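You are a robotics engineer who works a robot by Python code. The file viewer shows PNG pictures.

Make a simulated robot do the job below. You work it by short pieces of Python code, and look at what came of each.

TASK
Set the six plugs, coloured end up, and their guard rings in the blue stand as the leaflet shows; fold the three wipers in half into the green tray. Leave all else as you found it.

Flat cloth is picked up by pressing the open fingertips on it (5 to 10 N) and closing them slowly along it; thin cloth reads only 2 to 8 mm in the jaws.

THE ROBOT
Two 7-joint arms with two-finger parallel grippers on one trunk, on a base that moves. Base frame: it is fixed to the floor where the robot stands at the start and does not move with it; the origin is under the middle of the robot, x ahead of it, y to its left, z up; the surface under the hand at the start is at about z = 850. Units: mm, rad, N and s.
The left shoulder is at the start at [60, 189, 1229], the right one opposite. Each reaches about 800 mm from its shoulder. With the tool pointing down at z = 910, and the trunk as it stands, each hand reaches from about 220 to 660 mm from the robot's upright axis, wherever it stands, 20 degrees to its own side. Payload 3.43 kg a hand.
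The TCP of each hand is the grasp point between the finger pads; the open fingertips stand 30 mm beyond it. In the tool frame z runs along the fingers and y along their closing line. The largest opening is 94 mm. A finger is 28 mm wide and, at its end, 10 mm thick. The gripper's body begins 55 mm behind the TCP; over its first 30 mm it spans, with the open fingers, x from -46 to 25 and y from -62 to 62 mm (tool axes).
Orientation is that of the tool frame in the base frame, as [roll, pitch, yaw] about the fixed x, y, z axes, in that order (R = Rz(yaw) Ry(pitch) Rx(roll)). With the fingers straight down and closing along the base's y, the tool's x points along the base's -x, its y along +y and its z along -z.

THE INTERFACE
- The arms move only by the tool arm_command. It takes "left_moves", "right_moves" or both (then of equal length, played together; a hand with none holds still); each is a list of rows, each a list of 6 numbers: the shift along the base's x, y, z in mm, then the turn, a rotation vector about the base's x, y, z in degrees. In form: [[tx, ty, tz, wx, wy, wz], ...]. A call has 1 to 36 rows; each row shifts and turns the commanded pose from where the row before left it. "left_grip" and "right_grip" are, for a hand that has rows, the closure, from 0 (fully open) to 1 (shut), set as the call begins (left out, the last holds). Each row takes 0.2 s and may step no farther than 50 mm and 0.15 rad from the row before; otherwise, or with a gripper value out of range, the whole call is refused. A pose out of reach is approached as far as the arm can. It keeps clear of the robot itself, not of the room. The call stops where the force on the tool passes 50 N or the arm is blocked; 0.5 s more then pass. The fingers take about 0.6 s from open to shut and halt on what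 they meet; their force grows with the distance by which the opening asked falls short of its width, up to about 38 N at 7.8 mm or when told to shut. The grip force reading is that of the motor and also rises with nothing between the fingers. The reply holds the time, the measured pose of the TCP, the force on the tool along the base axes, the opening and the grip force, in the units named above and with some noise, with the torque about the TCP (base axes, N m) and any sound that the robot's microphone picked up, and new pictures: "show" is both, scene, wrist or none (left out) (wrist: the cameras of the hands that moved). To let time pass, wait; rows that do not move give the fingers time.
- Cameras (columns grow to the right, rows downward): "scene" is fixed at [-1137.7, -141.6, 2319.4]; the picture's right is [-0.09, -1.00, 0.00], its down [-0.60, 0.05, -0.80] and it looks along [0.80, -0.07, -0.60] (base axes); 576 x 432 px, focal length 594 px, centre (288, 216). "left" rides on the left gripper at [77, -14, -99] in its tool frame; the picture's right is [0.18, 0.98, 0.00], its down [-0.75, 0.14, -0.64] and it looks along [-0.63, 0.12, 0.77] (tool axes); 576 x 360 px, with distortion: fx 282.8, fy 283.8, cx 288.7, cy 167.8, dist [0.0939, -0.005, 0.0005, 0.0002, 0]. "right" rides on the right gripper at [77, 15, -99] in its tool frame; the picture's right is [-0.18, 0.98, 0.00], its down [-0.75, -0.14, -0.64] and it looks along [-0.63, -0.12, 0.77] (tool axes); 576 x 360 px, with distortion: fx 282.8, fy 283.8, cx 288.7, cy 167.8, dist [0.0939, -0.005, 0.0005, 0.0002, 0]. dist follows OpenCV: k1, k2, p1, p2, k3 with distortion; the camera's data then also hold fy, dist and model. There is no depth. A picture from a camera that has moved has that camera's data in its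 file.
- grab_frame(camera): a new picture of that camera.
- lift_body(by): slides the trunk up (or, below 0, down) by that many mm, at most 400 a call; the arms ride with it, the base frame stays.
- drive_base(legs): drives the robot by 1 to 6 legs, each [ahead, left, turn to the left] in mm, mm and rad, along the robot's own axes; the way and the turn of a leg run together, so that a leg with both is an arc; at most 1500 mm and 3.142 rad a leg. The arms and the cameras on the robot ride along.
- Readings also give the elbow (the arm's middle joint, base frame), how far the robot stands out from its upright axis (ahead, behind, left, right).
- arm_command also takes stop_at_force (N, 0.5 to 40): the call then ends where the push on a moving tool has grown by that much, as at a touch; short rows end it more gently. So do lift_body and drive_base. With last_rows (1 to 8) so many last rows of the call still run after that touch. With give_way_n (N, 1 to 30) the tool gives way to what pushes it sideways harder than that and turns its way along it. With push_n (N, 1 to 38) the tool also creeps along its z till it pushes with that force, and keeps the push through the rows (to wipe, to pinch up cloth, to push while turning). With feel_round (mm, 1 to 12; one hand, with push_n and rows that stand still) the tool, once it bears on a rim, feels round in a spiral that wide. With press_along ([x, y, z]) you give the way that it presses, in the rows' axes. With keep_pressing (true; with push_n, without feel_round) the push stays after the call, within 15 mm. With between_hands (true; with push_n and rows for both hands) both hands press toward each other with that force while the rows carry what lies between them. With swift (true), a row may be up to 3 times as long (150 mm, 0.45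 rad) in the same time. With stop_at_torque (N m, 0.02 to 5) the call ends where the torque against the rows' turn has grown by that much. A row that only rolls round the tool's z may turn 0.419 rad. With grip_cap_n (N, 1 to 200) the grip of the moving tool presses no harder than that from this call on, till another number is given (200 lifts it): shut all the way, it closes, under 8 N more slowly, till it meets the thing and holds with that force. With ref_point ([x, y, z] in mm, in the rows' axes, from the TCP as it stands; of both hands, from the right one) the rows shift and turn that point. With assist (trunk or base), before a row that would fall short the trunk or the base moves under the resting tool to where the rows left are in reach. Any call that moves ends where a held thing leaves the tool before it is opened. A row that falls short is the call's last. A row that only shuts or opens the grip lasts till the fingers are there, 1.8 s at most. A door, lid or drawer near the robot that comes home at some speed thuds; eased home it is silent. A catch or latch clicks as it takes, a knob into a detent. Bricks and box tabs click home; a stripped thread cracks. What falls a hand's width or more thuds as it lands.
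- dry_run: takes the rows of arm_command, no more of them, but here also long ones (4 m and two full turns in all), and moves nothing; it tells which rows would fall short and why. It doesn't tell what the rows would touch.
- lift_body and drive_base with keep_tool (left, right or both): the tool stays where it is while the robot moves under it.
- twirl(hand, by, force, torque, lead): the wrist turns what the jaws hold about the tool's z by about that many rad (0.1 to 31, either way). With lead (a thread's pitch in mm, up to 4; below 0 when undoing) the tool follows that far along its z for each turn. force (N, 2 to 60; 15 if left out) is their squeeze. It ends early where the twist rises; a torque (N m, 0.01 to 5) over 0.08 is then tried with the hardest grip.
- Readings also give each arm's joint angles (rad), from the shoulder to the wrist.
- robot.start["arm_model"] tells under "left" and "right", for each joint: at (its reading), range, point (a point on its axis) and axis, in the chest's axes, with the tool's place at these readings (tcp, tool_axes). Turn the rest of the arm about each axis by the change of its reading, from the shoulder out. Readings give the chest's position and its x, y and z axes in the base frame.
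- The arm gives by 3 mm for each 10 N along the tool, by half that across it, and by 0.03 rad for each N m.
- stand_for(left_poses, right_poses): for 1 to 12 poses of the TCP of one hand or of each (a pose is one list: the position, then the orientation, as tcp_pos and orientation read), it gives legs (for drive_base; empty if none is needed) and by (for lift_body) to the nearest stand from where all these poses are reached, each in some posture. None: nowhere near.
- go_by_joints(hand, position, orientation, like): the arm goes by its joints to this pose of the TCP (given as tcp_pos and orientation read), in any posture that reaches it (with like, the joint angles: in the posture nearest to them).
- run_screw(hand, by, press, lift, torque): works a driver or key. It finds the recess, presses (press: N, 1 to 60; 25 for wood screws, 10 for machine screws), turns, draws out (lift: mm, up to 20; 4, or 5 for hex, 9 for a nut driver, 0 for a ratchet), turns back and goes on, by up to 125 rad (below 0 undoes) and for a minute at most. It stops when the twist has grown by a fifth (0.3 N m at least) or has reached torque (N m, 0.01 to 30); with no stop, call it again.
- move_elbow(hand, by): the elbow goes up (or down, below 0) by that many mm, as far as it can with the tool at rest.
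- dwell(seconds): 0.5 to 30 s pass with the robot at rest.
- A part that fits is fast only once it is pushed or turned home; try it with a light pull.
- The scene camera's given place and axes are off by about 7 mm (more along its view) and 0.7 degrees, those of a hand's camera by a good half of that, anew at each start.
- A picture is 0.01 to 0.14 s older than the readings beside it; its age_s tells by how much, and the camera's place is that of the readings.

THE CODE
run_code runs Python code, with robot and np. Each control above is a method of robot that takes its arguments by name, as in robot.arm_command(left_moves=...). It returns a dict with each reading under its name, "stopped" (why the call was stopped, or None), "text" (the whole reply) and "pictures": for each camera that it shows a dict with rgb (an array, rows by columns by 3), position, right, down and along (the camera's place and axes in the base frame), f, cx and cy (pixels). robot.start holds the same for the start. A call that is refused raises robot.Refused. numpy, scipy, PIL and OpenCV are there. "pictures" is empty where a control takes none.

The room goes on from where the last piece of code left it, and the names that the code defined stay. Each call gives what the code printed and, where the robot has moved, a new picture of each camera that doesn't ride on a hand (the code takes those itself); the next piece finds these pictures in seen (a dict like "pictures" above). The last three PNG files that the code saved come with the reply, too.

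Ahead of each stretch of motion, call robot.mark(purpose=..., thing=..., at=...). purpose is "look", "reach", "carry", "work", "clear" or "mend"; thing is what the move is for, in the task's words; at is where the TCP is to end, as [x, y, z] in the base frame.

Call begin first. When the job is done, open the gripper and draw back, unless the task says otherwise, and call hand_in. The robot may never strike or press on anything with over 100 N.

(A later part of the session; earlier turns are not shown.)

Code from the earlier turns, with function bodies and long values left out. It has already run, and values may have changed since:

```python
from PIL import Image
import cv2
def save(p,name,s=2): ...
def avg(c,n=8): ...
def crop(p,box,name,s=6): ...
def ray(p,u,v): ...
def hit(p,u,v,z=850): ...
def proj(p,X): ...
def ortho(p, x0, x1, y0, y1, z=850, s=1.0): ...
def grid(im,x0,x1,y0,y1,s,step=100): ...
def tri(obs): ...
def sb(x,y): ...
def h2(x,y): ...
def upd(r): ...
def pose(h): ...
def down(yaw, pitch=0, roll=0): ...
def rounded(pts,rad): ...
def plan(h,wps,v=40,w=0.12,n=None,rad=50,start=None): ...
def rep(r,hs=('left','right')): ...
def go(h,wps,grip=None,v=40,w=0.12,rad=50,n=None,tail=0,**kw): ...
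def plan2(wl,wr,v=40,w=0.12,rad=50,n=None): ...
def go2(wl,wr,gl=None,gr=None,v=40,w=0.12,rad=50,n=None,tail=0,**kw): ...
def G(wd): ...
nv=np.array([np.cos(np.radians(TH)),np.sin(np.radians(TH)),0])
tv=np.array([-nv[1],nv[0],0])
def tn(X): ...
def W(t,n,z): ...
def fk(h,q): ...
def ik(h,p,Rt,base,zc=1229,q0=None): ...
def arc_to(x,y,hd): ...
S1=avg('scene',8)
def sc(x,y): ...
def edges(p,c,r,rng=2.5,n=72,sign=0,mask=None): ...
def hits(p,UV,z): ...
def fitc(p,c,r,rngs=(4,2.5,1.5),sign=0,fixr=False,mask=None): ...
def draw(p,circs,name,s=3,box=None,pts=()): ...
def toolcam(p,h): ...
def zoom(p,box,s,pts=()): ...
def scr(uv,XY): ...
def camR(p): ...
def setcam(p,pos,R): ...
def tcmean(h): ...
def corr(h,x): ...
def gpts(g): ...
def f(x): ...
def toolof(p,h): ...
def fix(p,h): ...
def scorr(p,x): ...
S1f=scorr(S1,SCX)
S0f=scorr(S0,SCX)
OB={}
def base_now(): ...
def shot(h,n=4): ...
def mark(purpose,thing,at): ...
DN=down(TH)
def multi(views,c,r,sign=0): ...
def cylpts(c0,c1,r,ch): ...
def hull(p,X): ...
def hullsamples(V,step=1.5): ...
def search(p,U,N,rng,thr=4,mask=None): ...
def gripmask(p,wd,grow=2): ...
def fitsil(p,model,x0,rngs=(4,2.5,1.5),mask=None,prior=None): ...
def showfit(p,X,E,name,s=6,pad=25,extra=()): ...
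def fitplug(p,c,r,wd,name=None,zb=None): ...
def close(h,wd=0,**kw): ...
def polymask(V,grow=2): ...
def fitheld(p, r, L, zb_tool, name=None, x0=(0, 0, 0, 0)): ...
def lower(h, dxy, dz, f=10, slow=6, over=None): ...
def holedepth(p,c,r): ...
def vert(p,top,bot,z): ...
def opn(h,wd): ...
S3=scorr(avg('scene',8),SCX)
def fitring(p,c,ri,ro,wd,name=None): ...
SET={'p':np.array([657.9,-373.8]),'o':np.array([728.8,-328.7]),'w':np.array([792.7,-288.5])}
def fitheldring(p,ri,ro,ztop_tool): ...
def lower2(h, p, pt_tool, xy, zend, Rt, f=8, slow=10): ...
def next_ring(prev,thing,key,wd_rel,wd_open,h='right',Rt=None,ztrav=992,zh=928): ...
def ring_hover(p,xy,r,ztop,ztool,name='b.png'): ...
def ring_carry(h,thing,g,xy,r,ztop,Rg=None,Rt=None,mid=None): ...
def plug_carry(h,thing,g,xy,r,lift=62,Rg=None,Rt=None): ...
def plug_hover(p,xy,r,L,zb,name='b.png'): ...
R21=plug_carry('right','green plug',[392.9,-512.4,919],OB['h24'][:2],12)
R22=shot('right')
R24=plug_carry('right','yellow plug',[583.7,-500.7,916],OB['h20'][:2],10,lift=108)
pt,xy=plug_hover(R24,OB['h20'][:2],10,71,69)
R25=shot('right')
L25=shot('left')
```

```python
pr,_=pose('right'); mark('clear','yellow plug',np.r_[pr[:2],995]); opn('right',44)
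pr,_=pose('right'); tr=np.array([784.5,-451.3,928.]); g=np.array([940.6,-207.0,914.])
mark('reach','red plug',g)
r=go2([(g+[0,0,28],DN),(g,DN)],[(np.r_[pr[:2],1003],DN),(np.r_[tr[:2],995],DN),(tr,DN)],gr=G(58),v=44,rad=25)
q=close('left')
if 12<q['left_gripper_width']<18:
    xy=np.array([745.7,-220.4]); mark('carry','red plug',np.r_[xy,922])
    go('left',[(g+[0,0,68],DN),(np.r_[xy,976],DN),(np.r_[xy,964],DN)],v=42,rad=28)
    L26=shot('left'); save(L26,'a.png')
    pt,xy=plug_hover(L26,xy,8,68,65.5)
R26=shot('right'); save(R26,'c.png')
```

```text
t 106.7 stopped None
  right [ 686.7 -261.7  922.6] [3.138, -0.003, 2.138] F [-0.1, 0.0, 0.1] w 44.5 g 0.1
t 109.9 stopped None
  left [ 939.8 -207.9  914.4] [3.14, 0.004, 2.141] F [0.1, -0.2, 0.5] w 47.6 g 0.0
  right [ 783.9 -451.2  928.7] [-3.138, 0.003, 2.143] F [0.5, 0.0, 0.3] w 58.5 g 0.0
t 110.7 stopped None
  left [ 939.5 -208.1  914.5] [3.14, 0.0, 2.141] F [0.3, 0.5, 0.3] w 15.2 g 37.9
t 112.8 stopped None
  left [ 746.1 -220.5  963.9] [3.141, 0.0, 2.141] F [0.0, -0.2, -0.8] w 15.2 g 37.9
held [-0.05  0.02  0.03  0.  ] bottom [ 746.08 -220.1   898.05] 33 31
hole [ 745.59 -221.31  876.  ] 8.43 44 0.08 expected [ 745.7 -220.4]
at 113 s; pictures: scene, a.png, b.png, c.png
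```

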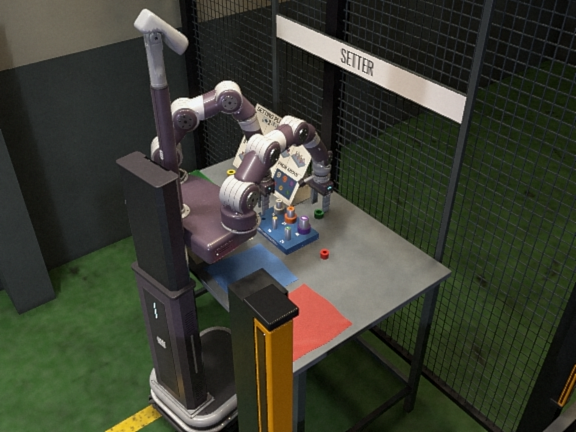

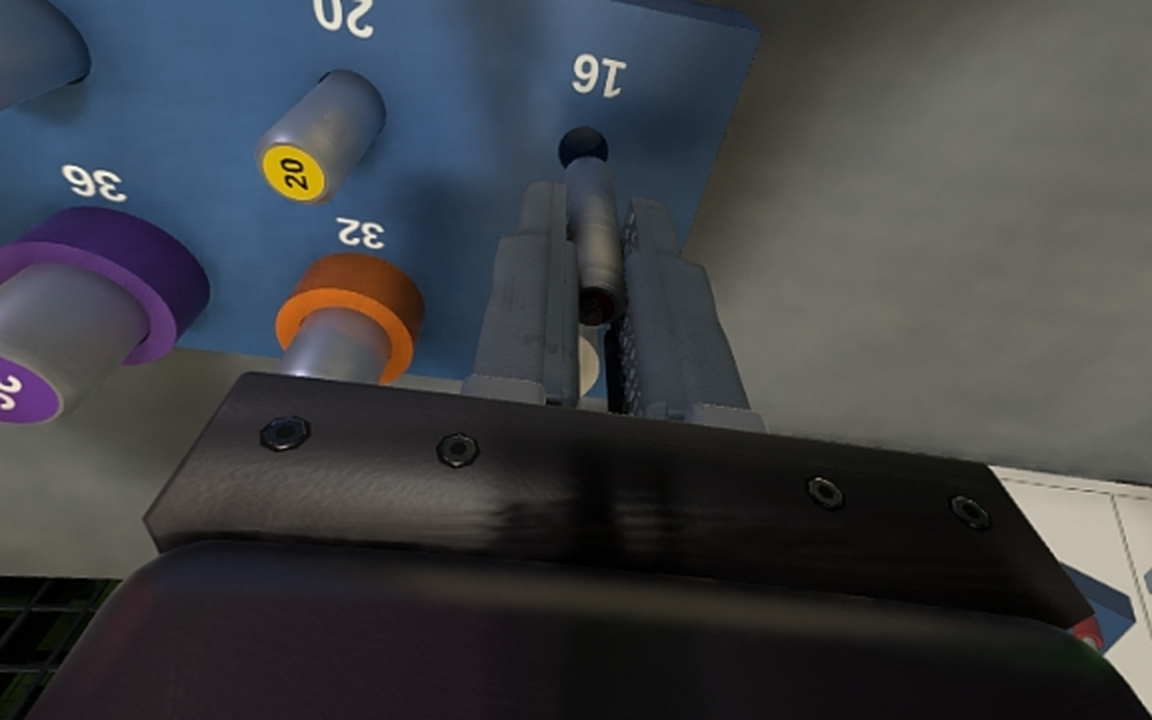

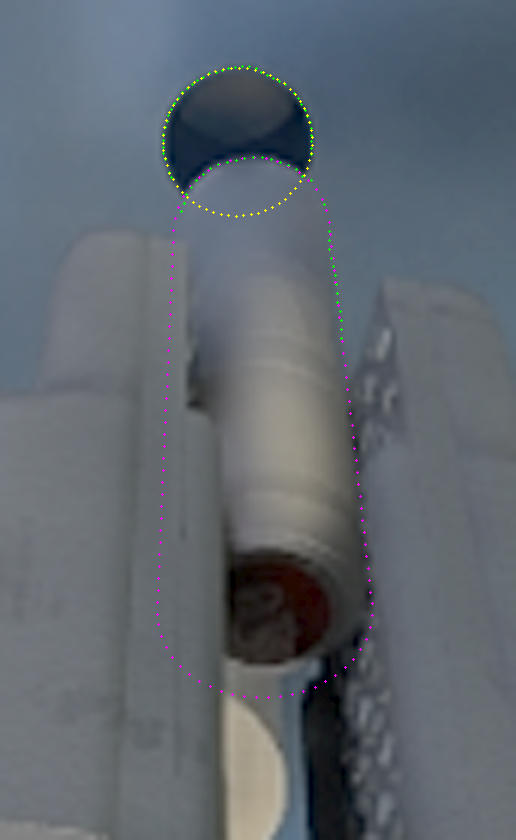

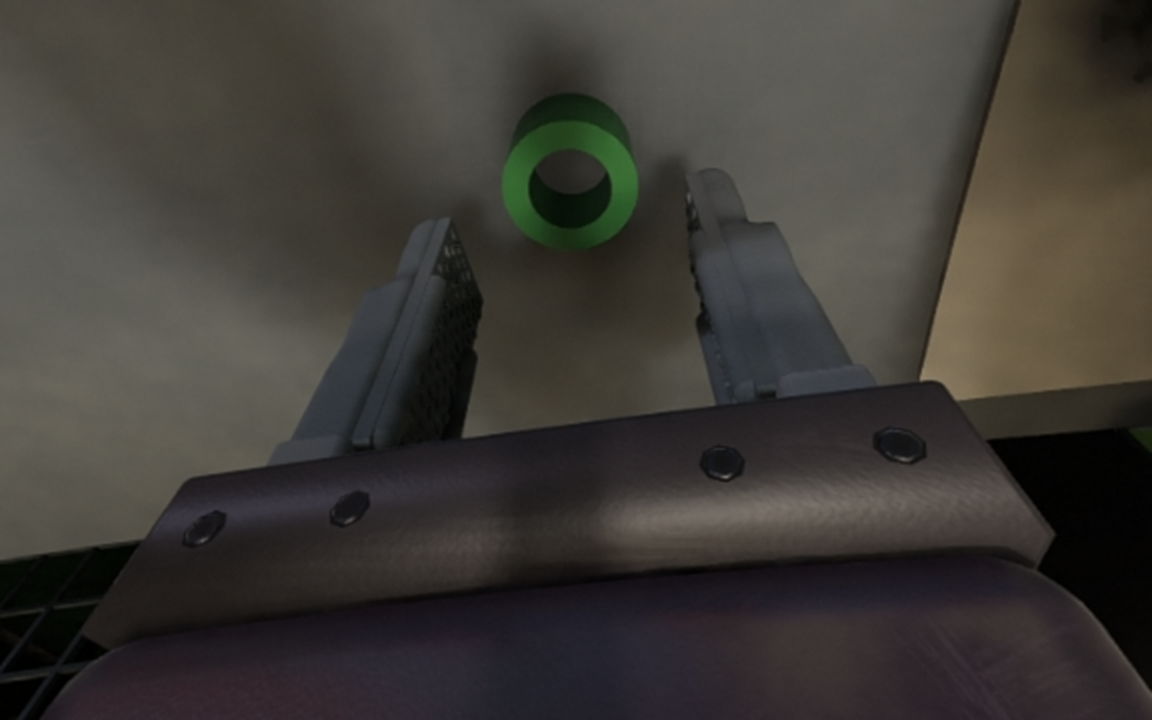

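```python
SET['rL']=xy
r=lower2('left',L26,pt,xy,915,DN,f=12)
L27=shot('left'); save(L27,'c.png'); print(L27['t'])
if abs(L27['t'][2]-922)<2.5:
    R27=shot('right')
    cg,a,b=fitring(R27,[784.3,-450.5,871.5],12.3,20,58)
    pl,_=pose('left'); mark('clear','red plug',np.r_[pl[:2],990]); opn('left',40)
    pl,_=pose('left'); tl=np.array([1112.7,-100,930.]); g=np.r_[cg[:2],884]
    mark('reach','green ring',g)
    r=go2([(np.r_[pl[:2],995],DN),(np.r_[tl[:2],980],DN),(tl,DN)],[(g+[0,0,25],DN),(g,DN)],gl=G(56),v=44,rad=25)
    q=close('right')
    if 35<q['right_gripper_width']<42:
        xy=SET['g']; mark('carry','green ring',np.r_[xy,914])
        go('right',[(np.r_[g[:2],1000],DN),(np.r_[xy,1000],DN),(np.r_[xy,979],DN)],v=42,rad=35)
        R28=shot('right'); save(R28,'a.png')
        pt,xy=ring_hover(R28,SET['g'],12,929,12.5)
```

```text
shift [-0.46 -1.14] turn [-0.06  0.03 -0.01]
t 116.1 stopped stopped in row 14 (left hand): the force on the tool changed by as much as was asked; the commanded pose now lies on the row's line, as far along as the tool got
  left [ 745.5 -221.1  922.4] [3.141, 0.0, 2.141] F [-0.3, 0.8, -0.2] w 15.2 g 38.0
[ 745.46 -220.93  922.17]
in [ 781.94 -449.79  871.5 ] 12.34 72 out [ 781.93 -449.77  871.5 ] 20.01 67 height 22.8258774259524
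t 116.7 stopped None
  left [ 745.4 -221.5  922. ] [3.141, -0.002, 2.141] F [0.2, 0.4, -0.1] w 40.2 g 0.1
t 120.3 stopped None
  left [1113.3  -99.7  929.9] [-3.138, 0.003, 2.142] F [-0.1, 0.4, 0.1] w 56.2 g 0.0
  right [ 782.4 -450.3  883.9] [-3.138, 0.002, 2.143] F [0.0, -0.1, -0.1] w 58.5 g 0.1
t 121.3 stopped None
  right [ 782.7 -450.5  883.8] [3.14, 0.006, 2.141] F [0.1, -0.1, 0.2] w 38.2 g 37.9
t 123.9 stopped None
  right [ 616.7 -306.7  979.4] [3.14, -0.005, 2.143] F [-0.1, 0.2, -0.1] w 38.2 g 37.9
ring in [ 616.41 -305.96  966.87] 12.39 50 out [ 616.46 -305.92  966.87] 19.89 45 tool [ 0.75 -0.26 12.5 ]
plug base [ 617.11 -307.49] 46 33 expected [ 616.82 -307.46]
at 124 s; pictures: scene, c.png, a.png, b.png
```

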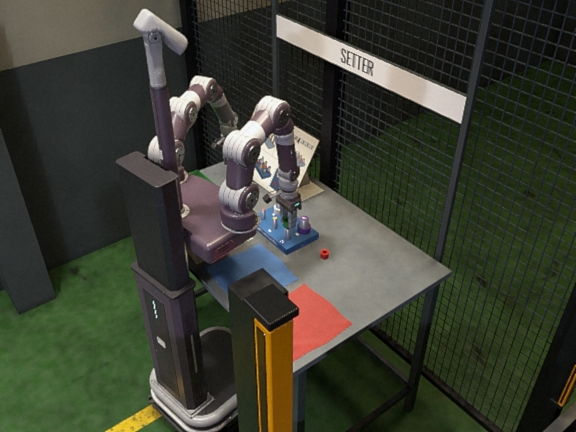

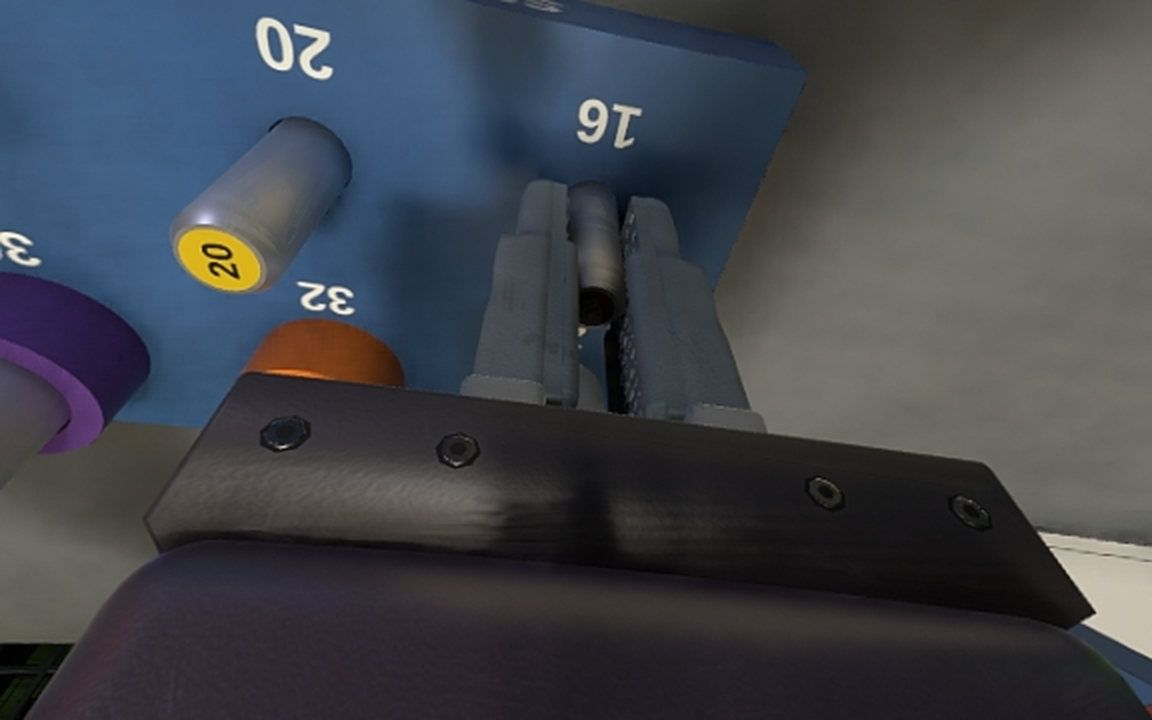

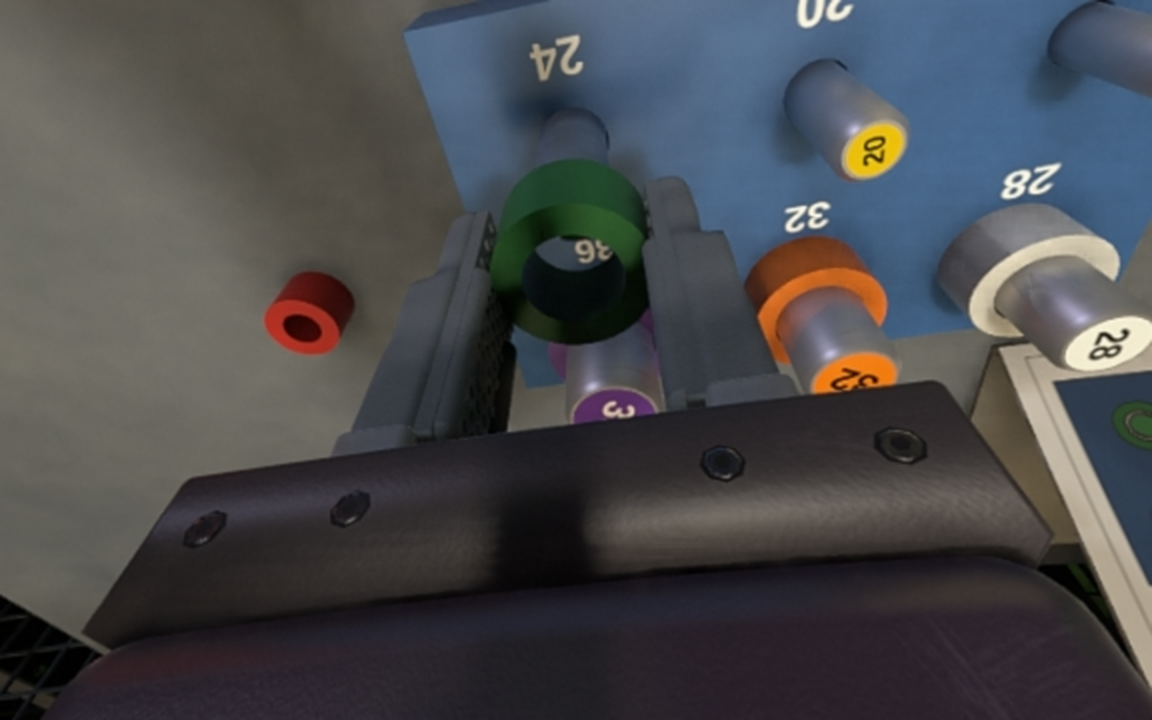

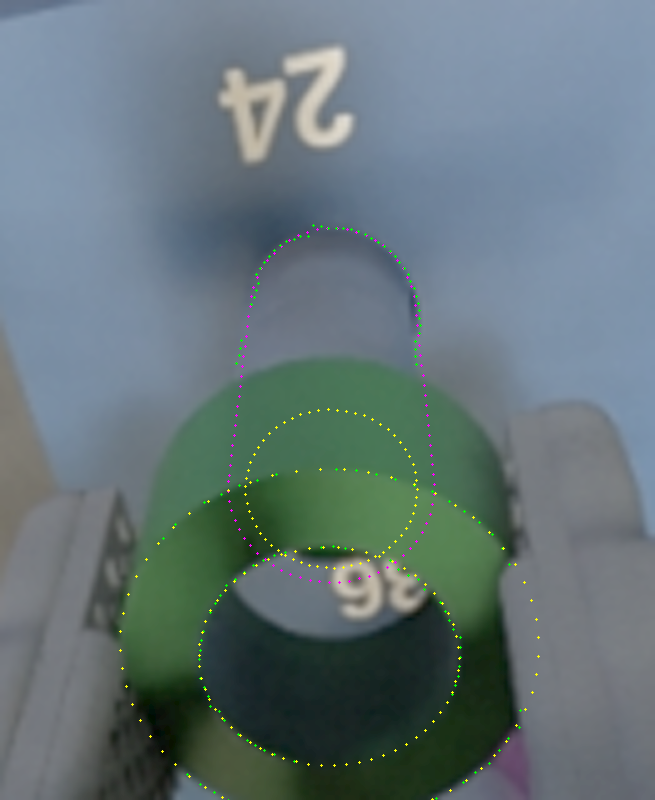

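```python
r=lower2('right',R28,[pt[0],pt[1],35],[616.8,-307.3],906,DN)
R29=shot('right'); save(R29,'a.png'); print(R29['t'])
L29=shot('left'); save(L29,'b.png')
for z in(872,873.5): cy,a,b=fitring(L29,[1112.7,-100,z],10.3,18,56)
x,E2,d=fitsil(L26,lambda x:cylpts([x[0],x[1],876],[x[0],x[1],x[2]],10.05,0.01),[682.5,-261.7,924]); print(x,len(E2))
```

```text
shift [ 0.36 -1.29] turn [-0.33 -0.04 -0.16]
t 128.0 stopped stopped in row 18 (right hand): the force on the tool changed by as much as was asked; the commanded pose now lies on the row's line, as far along as the tool got
  right [ 617.1 -308.7  913.2] [-3.14, 0.0, 2.135] F [-0.2, -0.1, -0.1] w 38.2 g 37.3
[ 617.41 -308.31  913.  ]
in [1113.38  -97.54  872.  ] 10.27 72 out [1113.37  -97.52  872.  ] 17.85 71 height 22.8901017649531
in [1112.86  -97.05  873.5 ] 10.18 72 out [1112.85  -97.03  873.5 ] 17.68 71 height 22.67781836256006
[ 682.38 -260.91  922.2 ] 119
at 128 s; pictures: scene, a.png, b.png
```

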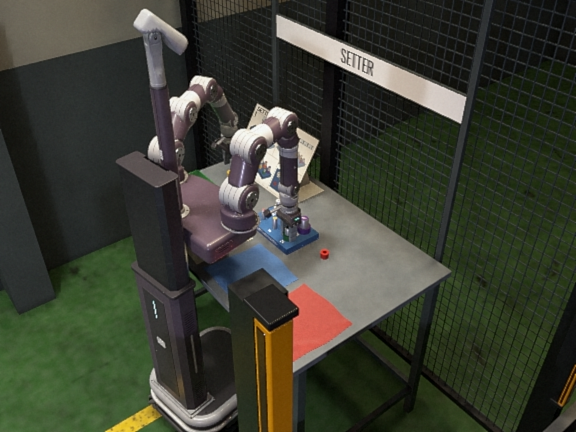

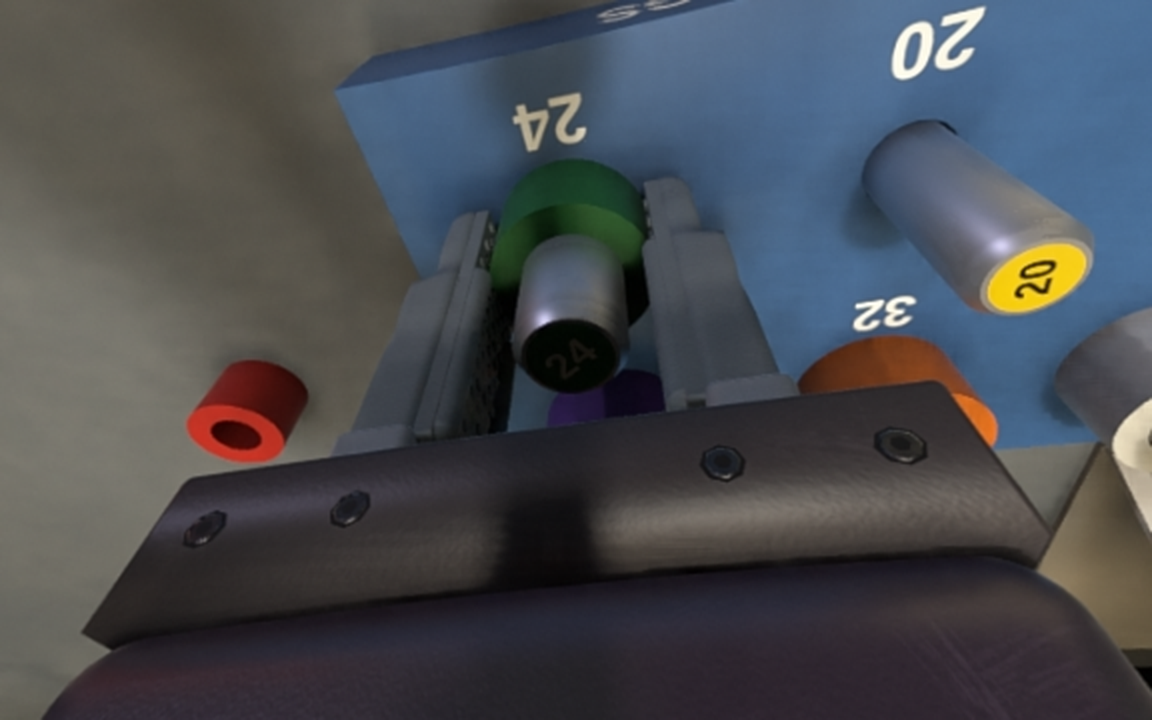

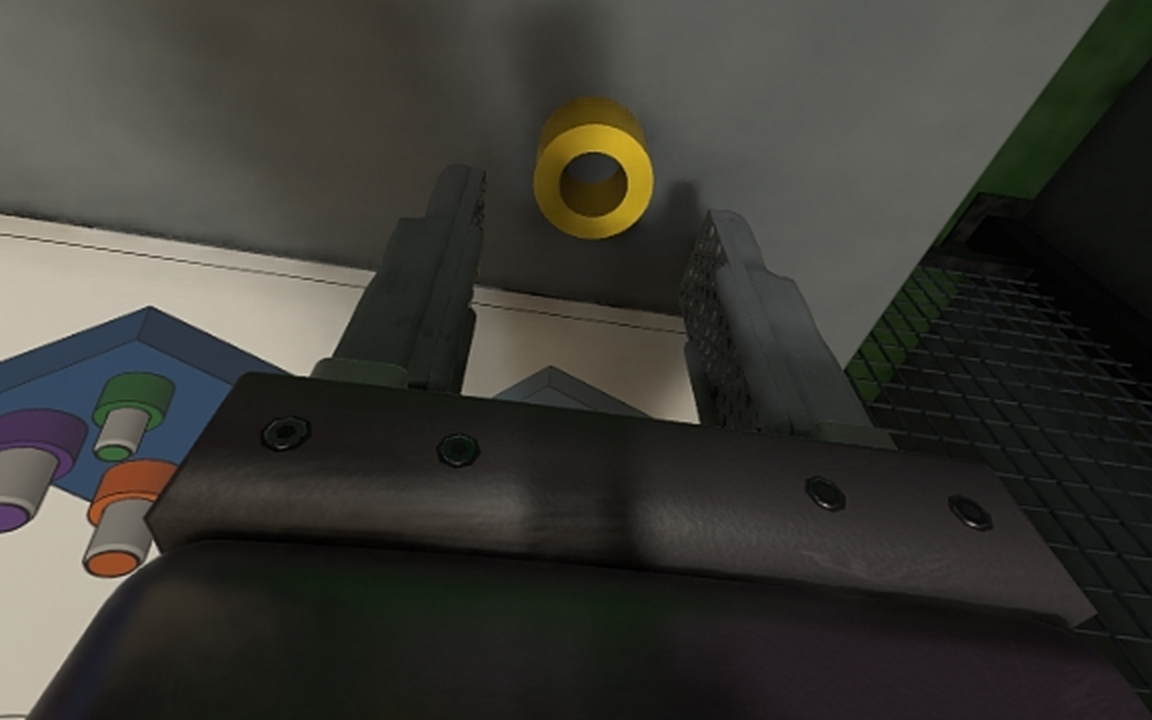

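```python
pr,_=pose('right'); mark('clear','green ring',np.r_[pr[:2],990]); opn('right',54)
pr,_=pose('right'); tr=np.array([530.5,-438.3,928.]); g=np.array([1113.5,-97.7,885.])
mark('reach','yellow ring',g)
r=go2([(g+[0,0,25],DN),(g,DN)],[(np.r_[pr[:2],995],DN),(np.r_[tr[:2],985],DN),(tr,DN)],gr=G(54),v=44,rad=25)
q=close('left')
if 31<q['left_gripper_width']<38:
    xy=np.array([682.4,-261.2]); mark('carry','yellow ring',np.r_[xy,914])
    go('left',[(np.r_[g[:2],992],DN),(np.r_[xy,992],DN),(np.r_[xy,975],DN)],v=44,rad=45)
    L30=shot('left'); save(L30,'a.png')
    pt,xy=ring_hover(L30,xy,10,925,13.5)
R30=shot('right'); save(R30,'c.png')
```

```text
t 128.7 stopped None
  right [ 617.3 -308.4  913.2] [-3.14, -0.002, 2.135] F [-0.1, 0.0, 0.0] w 54.2 g 0.0
t 130.7 stopped None
  left [1113.2  -97.6  885.8] [-3.14, 0.003, 2.142] F [0.1, 0.1, 0.3] w 56.2 g 0.1
  right [ 530.2 -437.8  927.7] [-3.14, 0.002, 2.147] F [-0.2, -0.3, 0.0] w 54.2 g 0.1
t 131.8 stopped None
  left [1113.3  -97.8  885. ] [-3.138, 0.0, 2.141] F [0.3, 0.3, 0.0] w 34.7 g 38.4
t 135.9 stopped None
  left [ 682.2 -261.5  975.4] [3.136, 0.003, 2.142] F [0.1, 0.1, -0.1] w 34.7 g 38.7
ring in [ 682.43 -260.92  961.76] 10.32 71 out [ 682.33 -260.93  961.76] 17.87 35 tool [-0.01  0.14 13.5 ]
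plug base [ 681.37 -261.72] 44 33 expected [ 682.4 -261.2]
at 136 s; pictures: scene, a.png, b.png, c.png
```

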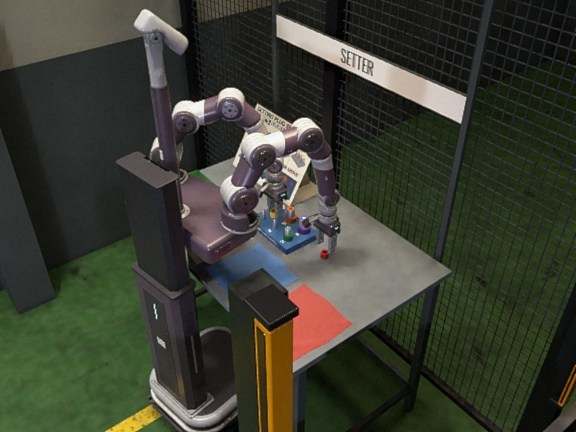

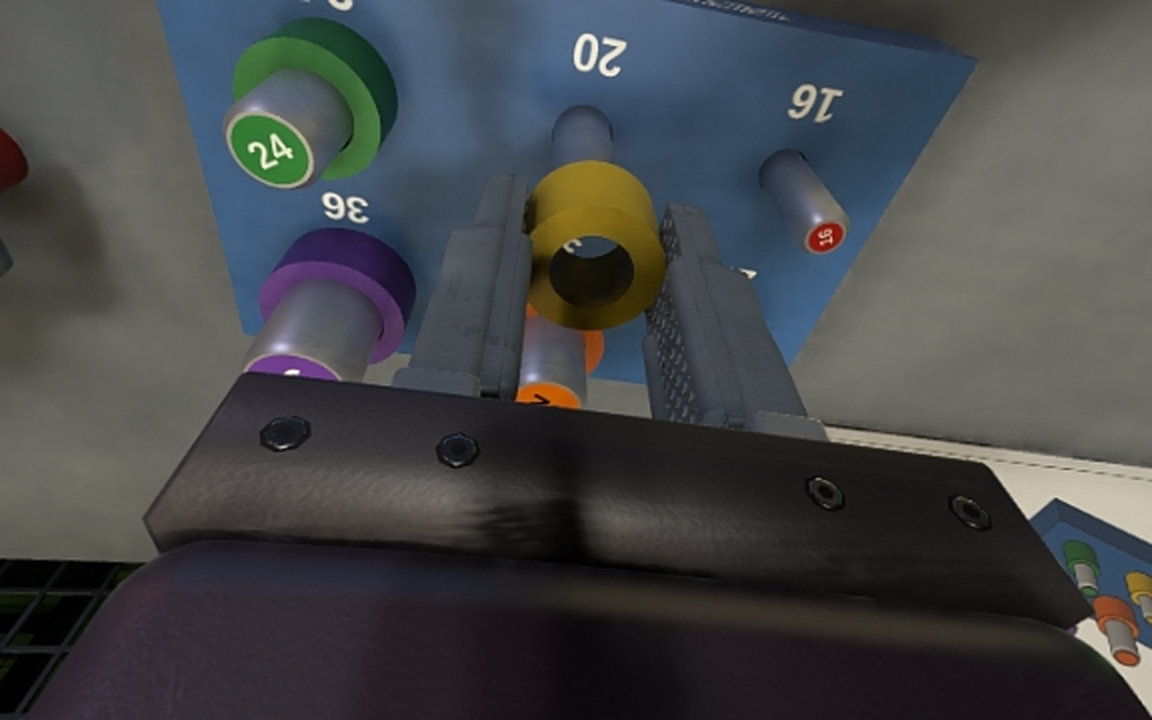

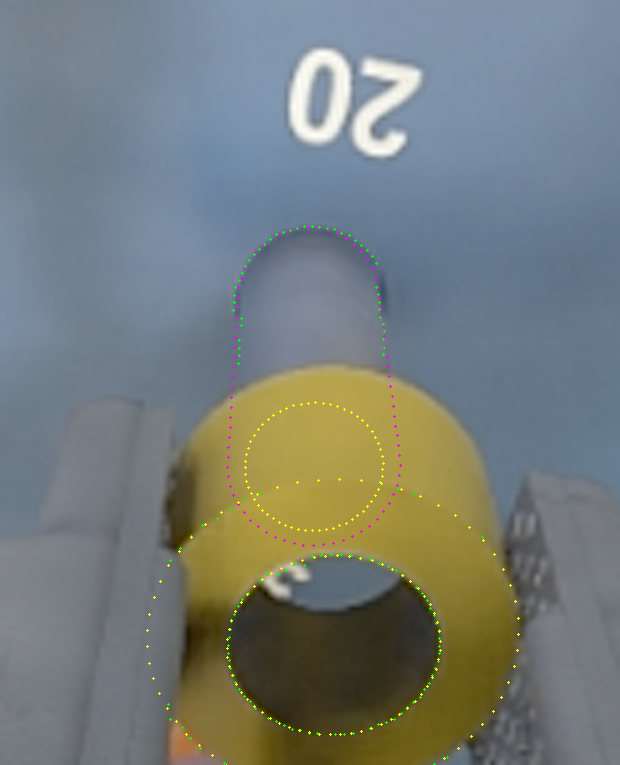

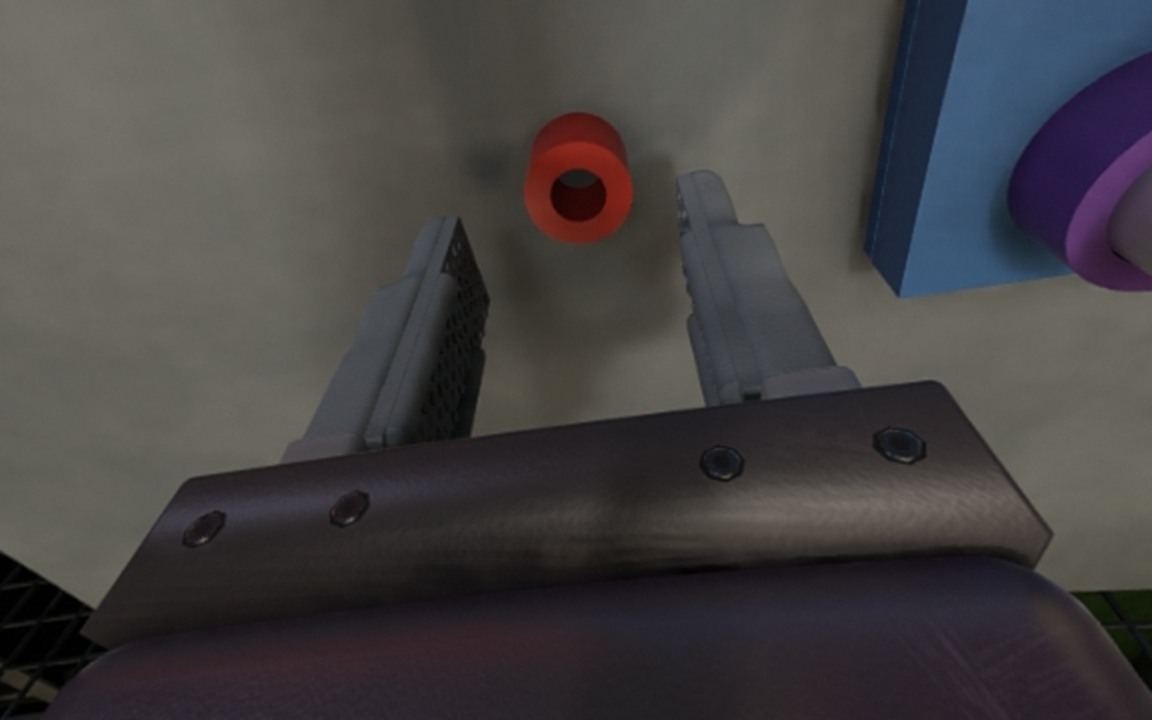

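```python
r=lower2('left',L30,[pt[0],pt[1],36],[681.5,-261.5],908,DN)
L31=shot('left'); save(L31,'a.png'); print(L31['t'])
R31=shot('right')
for z in(870,871.5): cr,a,b=fitring(R31,[530.5,-438.3,z],8.3,16,54)
# robot base outline and wipers, from the scene pictures
bx,by,bh=534.9,44.7,-0.845
def rf(X): d=np.array(X[:2])-[bx,by]; return np.array([d@[np.cos(bh),np.sin(bh)],d@[-np.sin(bh),np.cos(bh)]])
for z in(150,200,250,300):
    print(z,[rf(hit(S1f,*h2(*q),z)) for q in [(301,765),(380,842),(400,668),(420,657),(440,654),(462,660),(470,815),(420,838)]])
crop(S1,(130,300,260,432),'b.png',7)
B=(-200,1100,150,650)
def orthoT(p,t0,t1,n0,n1,z=848,s=1.0,step=50):
    ts=np.arange(t1,t0,-1/s); ns=np.arange(n1,n0,-1/s); N_,T_=np.meshgrid(ns,ts,indexing='ij')
    Q=T_.ravel()[:,None]*tv+N_.ravel()[:,None]*nv+[0,0,z]
    uv=proj(p,Q).astype(np.float32); d=(Q-p['position']); bad=(d@p['along'])<0.5*np.linalg.norm(d,axis=1); uv[bad]=-10
    im=cv2.remap(p['rgb'],uv[:,0].reshape(N_.shape),uv[:,1].reshape(N_.shape),cv2.INTER_CUBIC)
    if step:
        g=im.copy()
        for n in range(int(np.ceil(n0/step))*step,int(n1),step):
            y=int(round((n1-n)*s)); cv2.line(g,(0,y),(im.shape[1],y),(255,0,255),1); cv2.putText(im,str(n),(2,y-2),0,0.4,(255,255,0),1); cv2.putText(g,str(n),(2,y-2),0,0.4,(255,255,0),1)
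        for t in range(int(np.ceil(t0/step))*step,int(t1),step):
            x=int(round((t1-t)*s)); cv2.line(g,(x,0),(x,im.shape[0]),(255,0,255),1); cv2.putText(im,str(t),(x+2,12),0,0.4,(255,255,0),1); cv2.putText(g,str(t),(x+2,12),0,0.4,(255,255,0),1)
        im=(0.7*im+0.3*g).astype(np.uint8)
    return im
Image.fromarray(np.vstack([orthoT(S0f,*B,s=1.2),orthoT(S3,*B,s=1.2)])).save('c.png')
```

```text
shift [-0.78 -0.55] turn [-0.11  0.41 -0.05]
t 140.0 stopped stopped in row 18 (left hand): the force on the tool changed by as much as was asked; the commanded pose now lies on the row's line, as far along as the tool got
  left [ 681.6 -262.3  914.7] [3.14, -0.005, 2.141] F [-0.1, 0.8, 0.2] w 34.7 g 38.0
[ 681.44 -261.94  914.53]
in [ 530.36 -438.2   870.  ] 8.38 72 out [ 530.3  -438.17  870.  ] 16.14 70 height 22.89382605936669
in [ 530.09 -437.52  871.5 ] 8.3 72 out [ 530.03 -437.49  871.5 ] 15.98 70 height 22.680704617295646
150 [array([-183.31,  185.95]), array([-187.46,  -91.46]), array([148.25, 243.16]), array([204.01, 234.85]), array([243.58, 206.9 ]), array([267.15, 153.89]), array([ -15.1 , -179.59]), array([-124.34, -144.71])]
200 [array([-201.46,  149.96]), array([-205.51, -121.05]), array([122.46, 205.85]), array([176.93, 197.73]), array([215.6 , 170.43]), array([238.62, 118.64]), array([ -37.13, -207.15]), array([-143.84, -173.08])]
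250 [array([-219.6 ,  113.97]), array([-223.56, -150.64]), array([ 96.67, 168.55]), array([149.86, 160.62]), array([187.61, 133.96]), array([210.08,  83.39]), array([ -59.15, -234.71]), array([-163.35, -201.44])]
300 [array([-237.75,   77.98]), array([-241.61, -180.24]), array([ 70.88, 131.24]), array([122.78, 123.5 ]), array([159.62,  97.49]), array([181.55,  48.14]), array([ -81.18, -262.28]), array([-182.85, -229.81])]
at 140 s; pictures: scene, a.png, b.png, c.png
```

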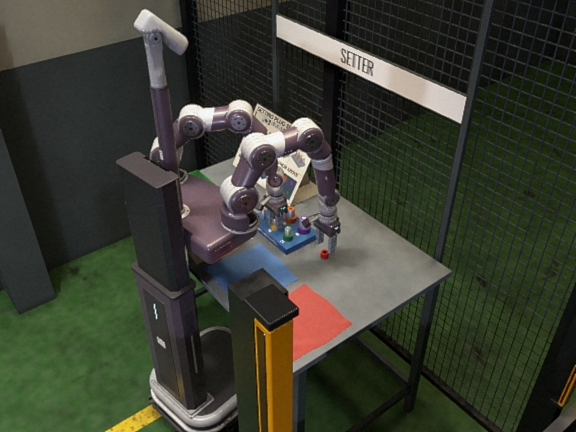

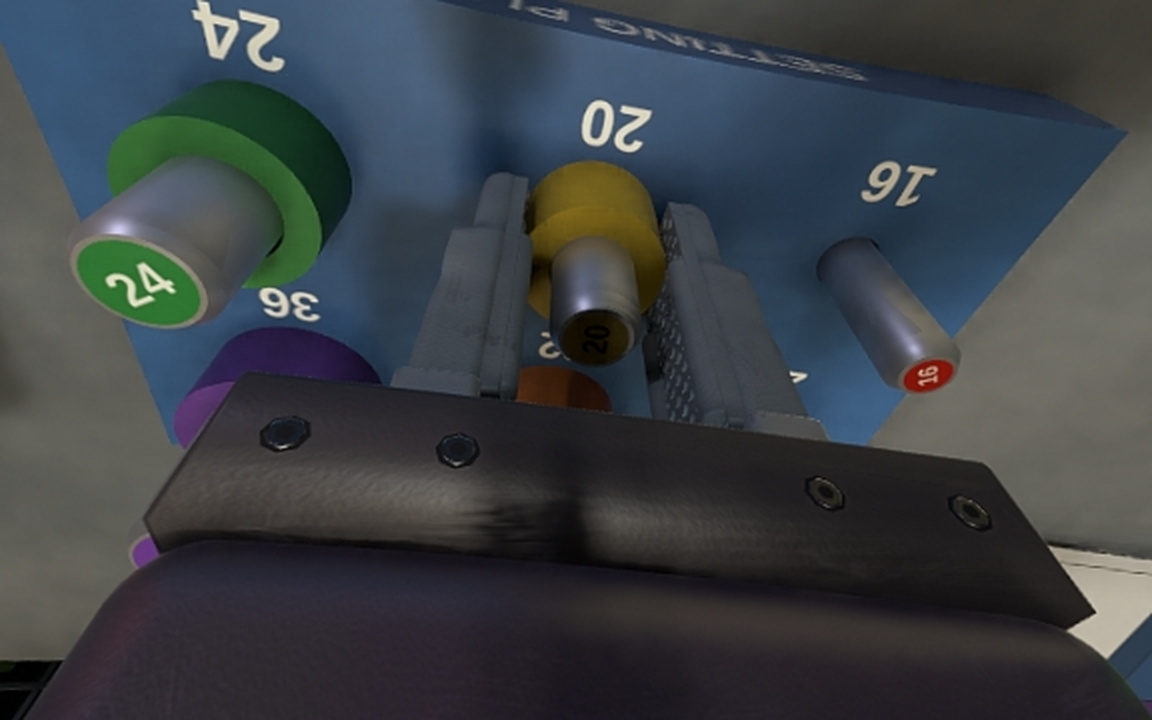

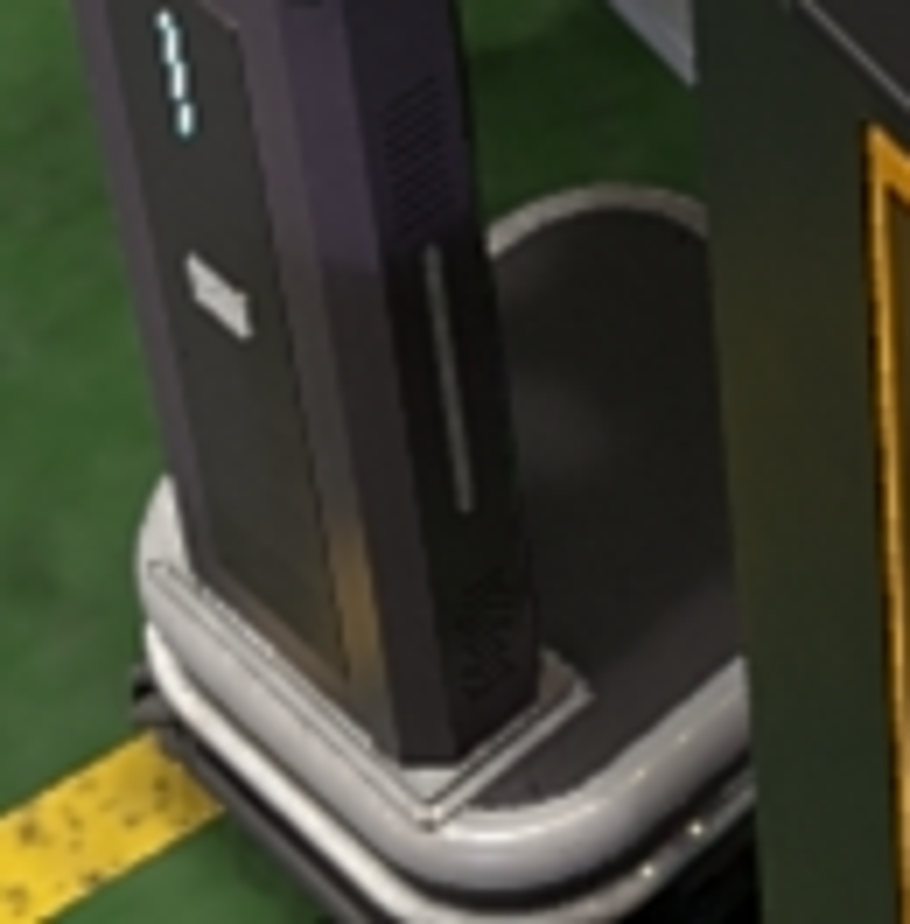

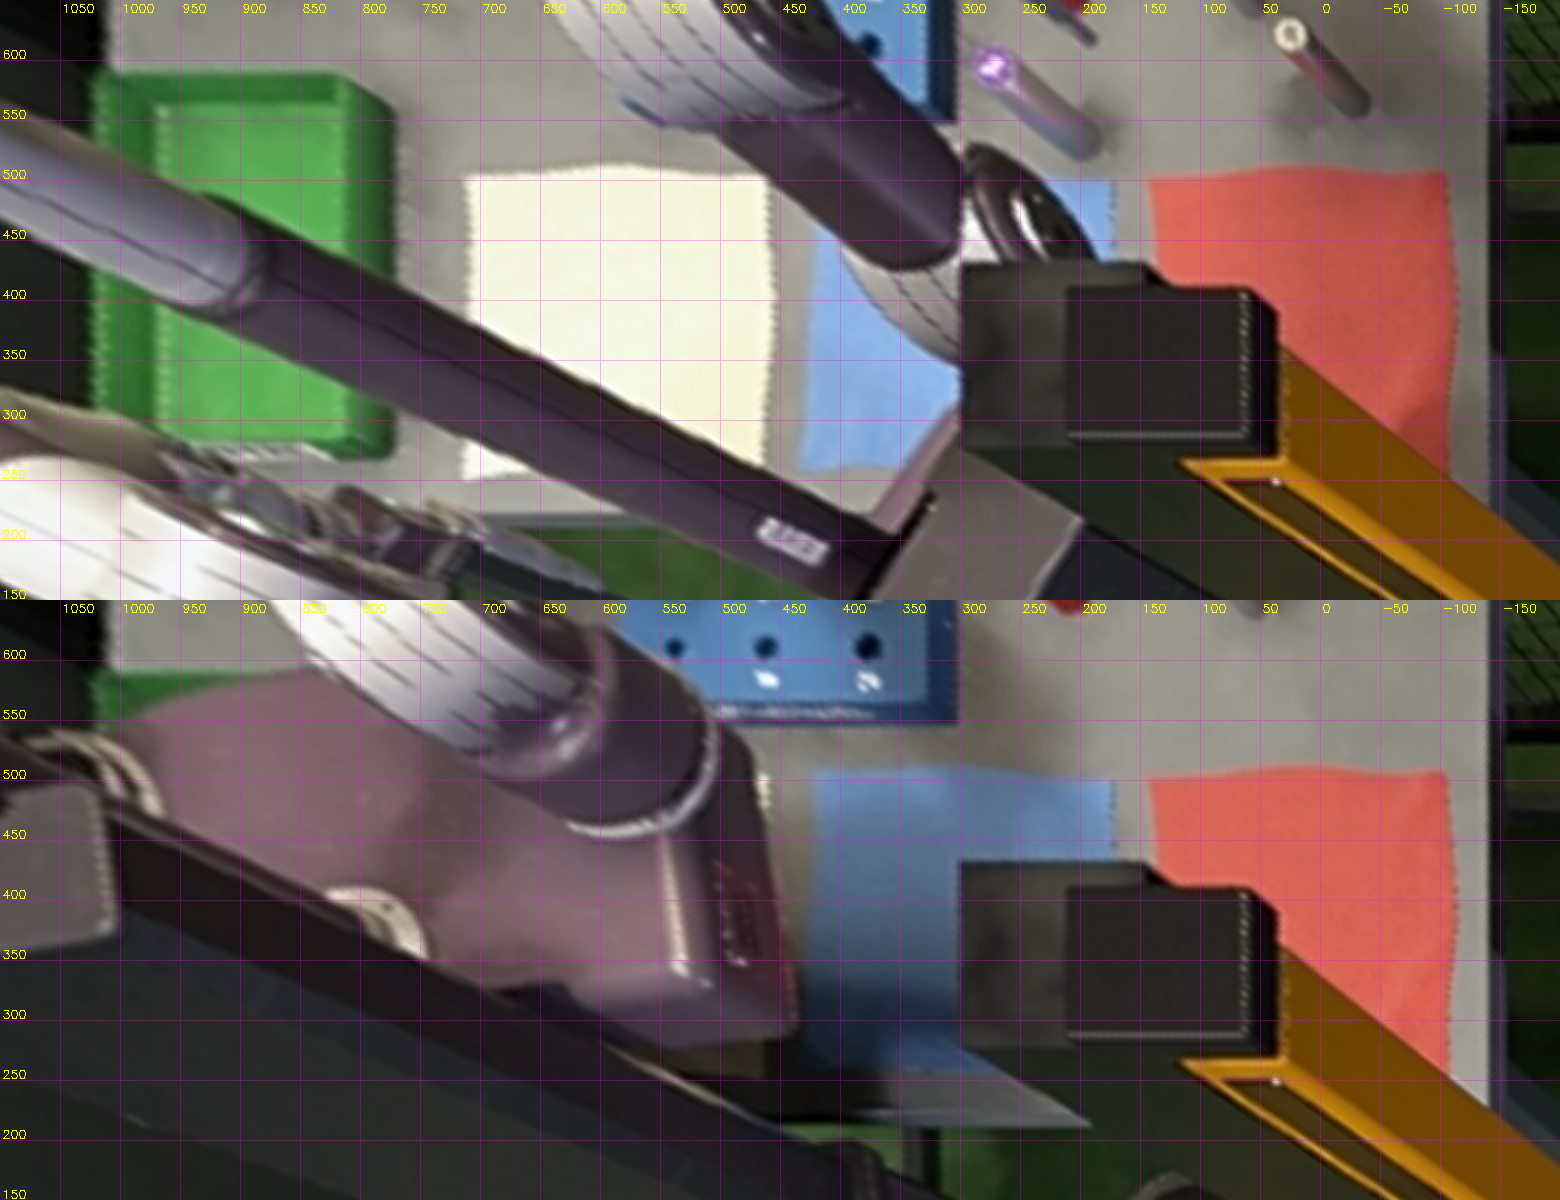

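```python
def RF(a,l,z,base=None):
    b=base or base_now(); return np.array([b[0]+a*np.cos(b[2])-l*np.sin(b[2]),b[1]+a*np.sin(b[2])+l*np.cos(b[2]),z])
hd=np.degrees(base_now()[2])
pl,_=pose('left'); mark('clear','yellow ring',np.r_[pl[:2],1000]); opn('left',50)
pl,_=pose('left'); tl=RF(385,215,1010); g=np.array([530.05,-437.5,884.])
mark('reach','red ring',g)
r=go2([(np.r_[pl[:2],1005],DN),(tl,down(hd-45))],[(g+[0,0,25],DN),(g,DN)],v=44,rad=30)
q=close('right')
if 27<q['right_gripper_width']<34:
    xy=np.array([750.8,-221.5]); mark('carry','red ring',np.r_[xy,914])
    go('right',[(np.r_[g[:2],1000],DN),(np.r_[xy,998],DN),(np.r_[xy,971],DN)],v=44,rad=35)
    R32=shot('right'); save(R32,'a.png')
    pt,xy=ring_hover(R32,xy,8,922,12.5)
```

```text
t 140.5 stopped None
  left [ 681.6 -262.8  914.8] [3.14, -0.005, 2.141] F [-0.2, -0.3, -0.1] w 49.5 g 0.1
t 143.9 stopped None
  left [ 950.7  -99.7 1009.6] [-3.138, 0.0, 1.515] F [0.0, -0.2, 0.2] w 49.5 g 0.0
  right [ 531.6 -435.9  885. ] [-3.141, 0.0, 2.138] F [-0.3, -0.3, 0.1] w 54.2 g 0.2
t 144.6 stopped None
  right [ 531.5 -436.4  884.3] [-3.141, 0.0, 2.138] F [-0.1, -0.2, 0.1] w 30.4 g 38.0
t 148.1 stopped None
  right [ 750.9 -221.4  971.2] [-3.138, 0.002, 2.145] F [0.0, -0.2, -0.2] w 30.4 g 37.9
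ring in [ 751.29 -221.42  958.62] 8.37 66 out [ 751.2  -221.39  958.62] 15.99 38 tool [-0.29 -0.14 12.5 ]
plug base [ 751.03 -220.93] 36 27 expected [ 750.8 -221.5]
at 148 s; pictures: scene, a.png, b.png
```

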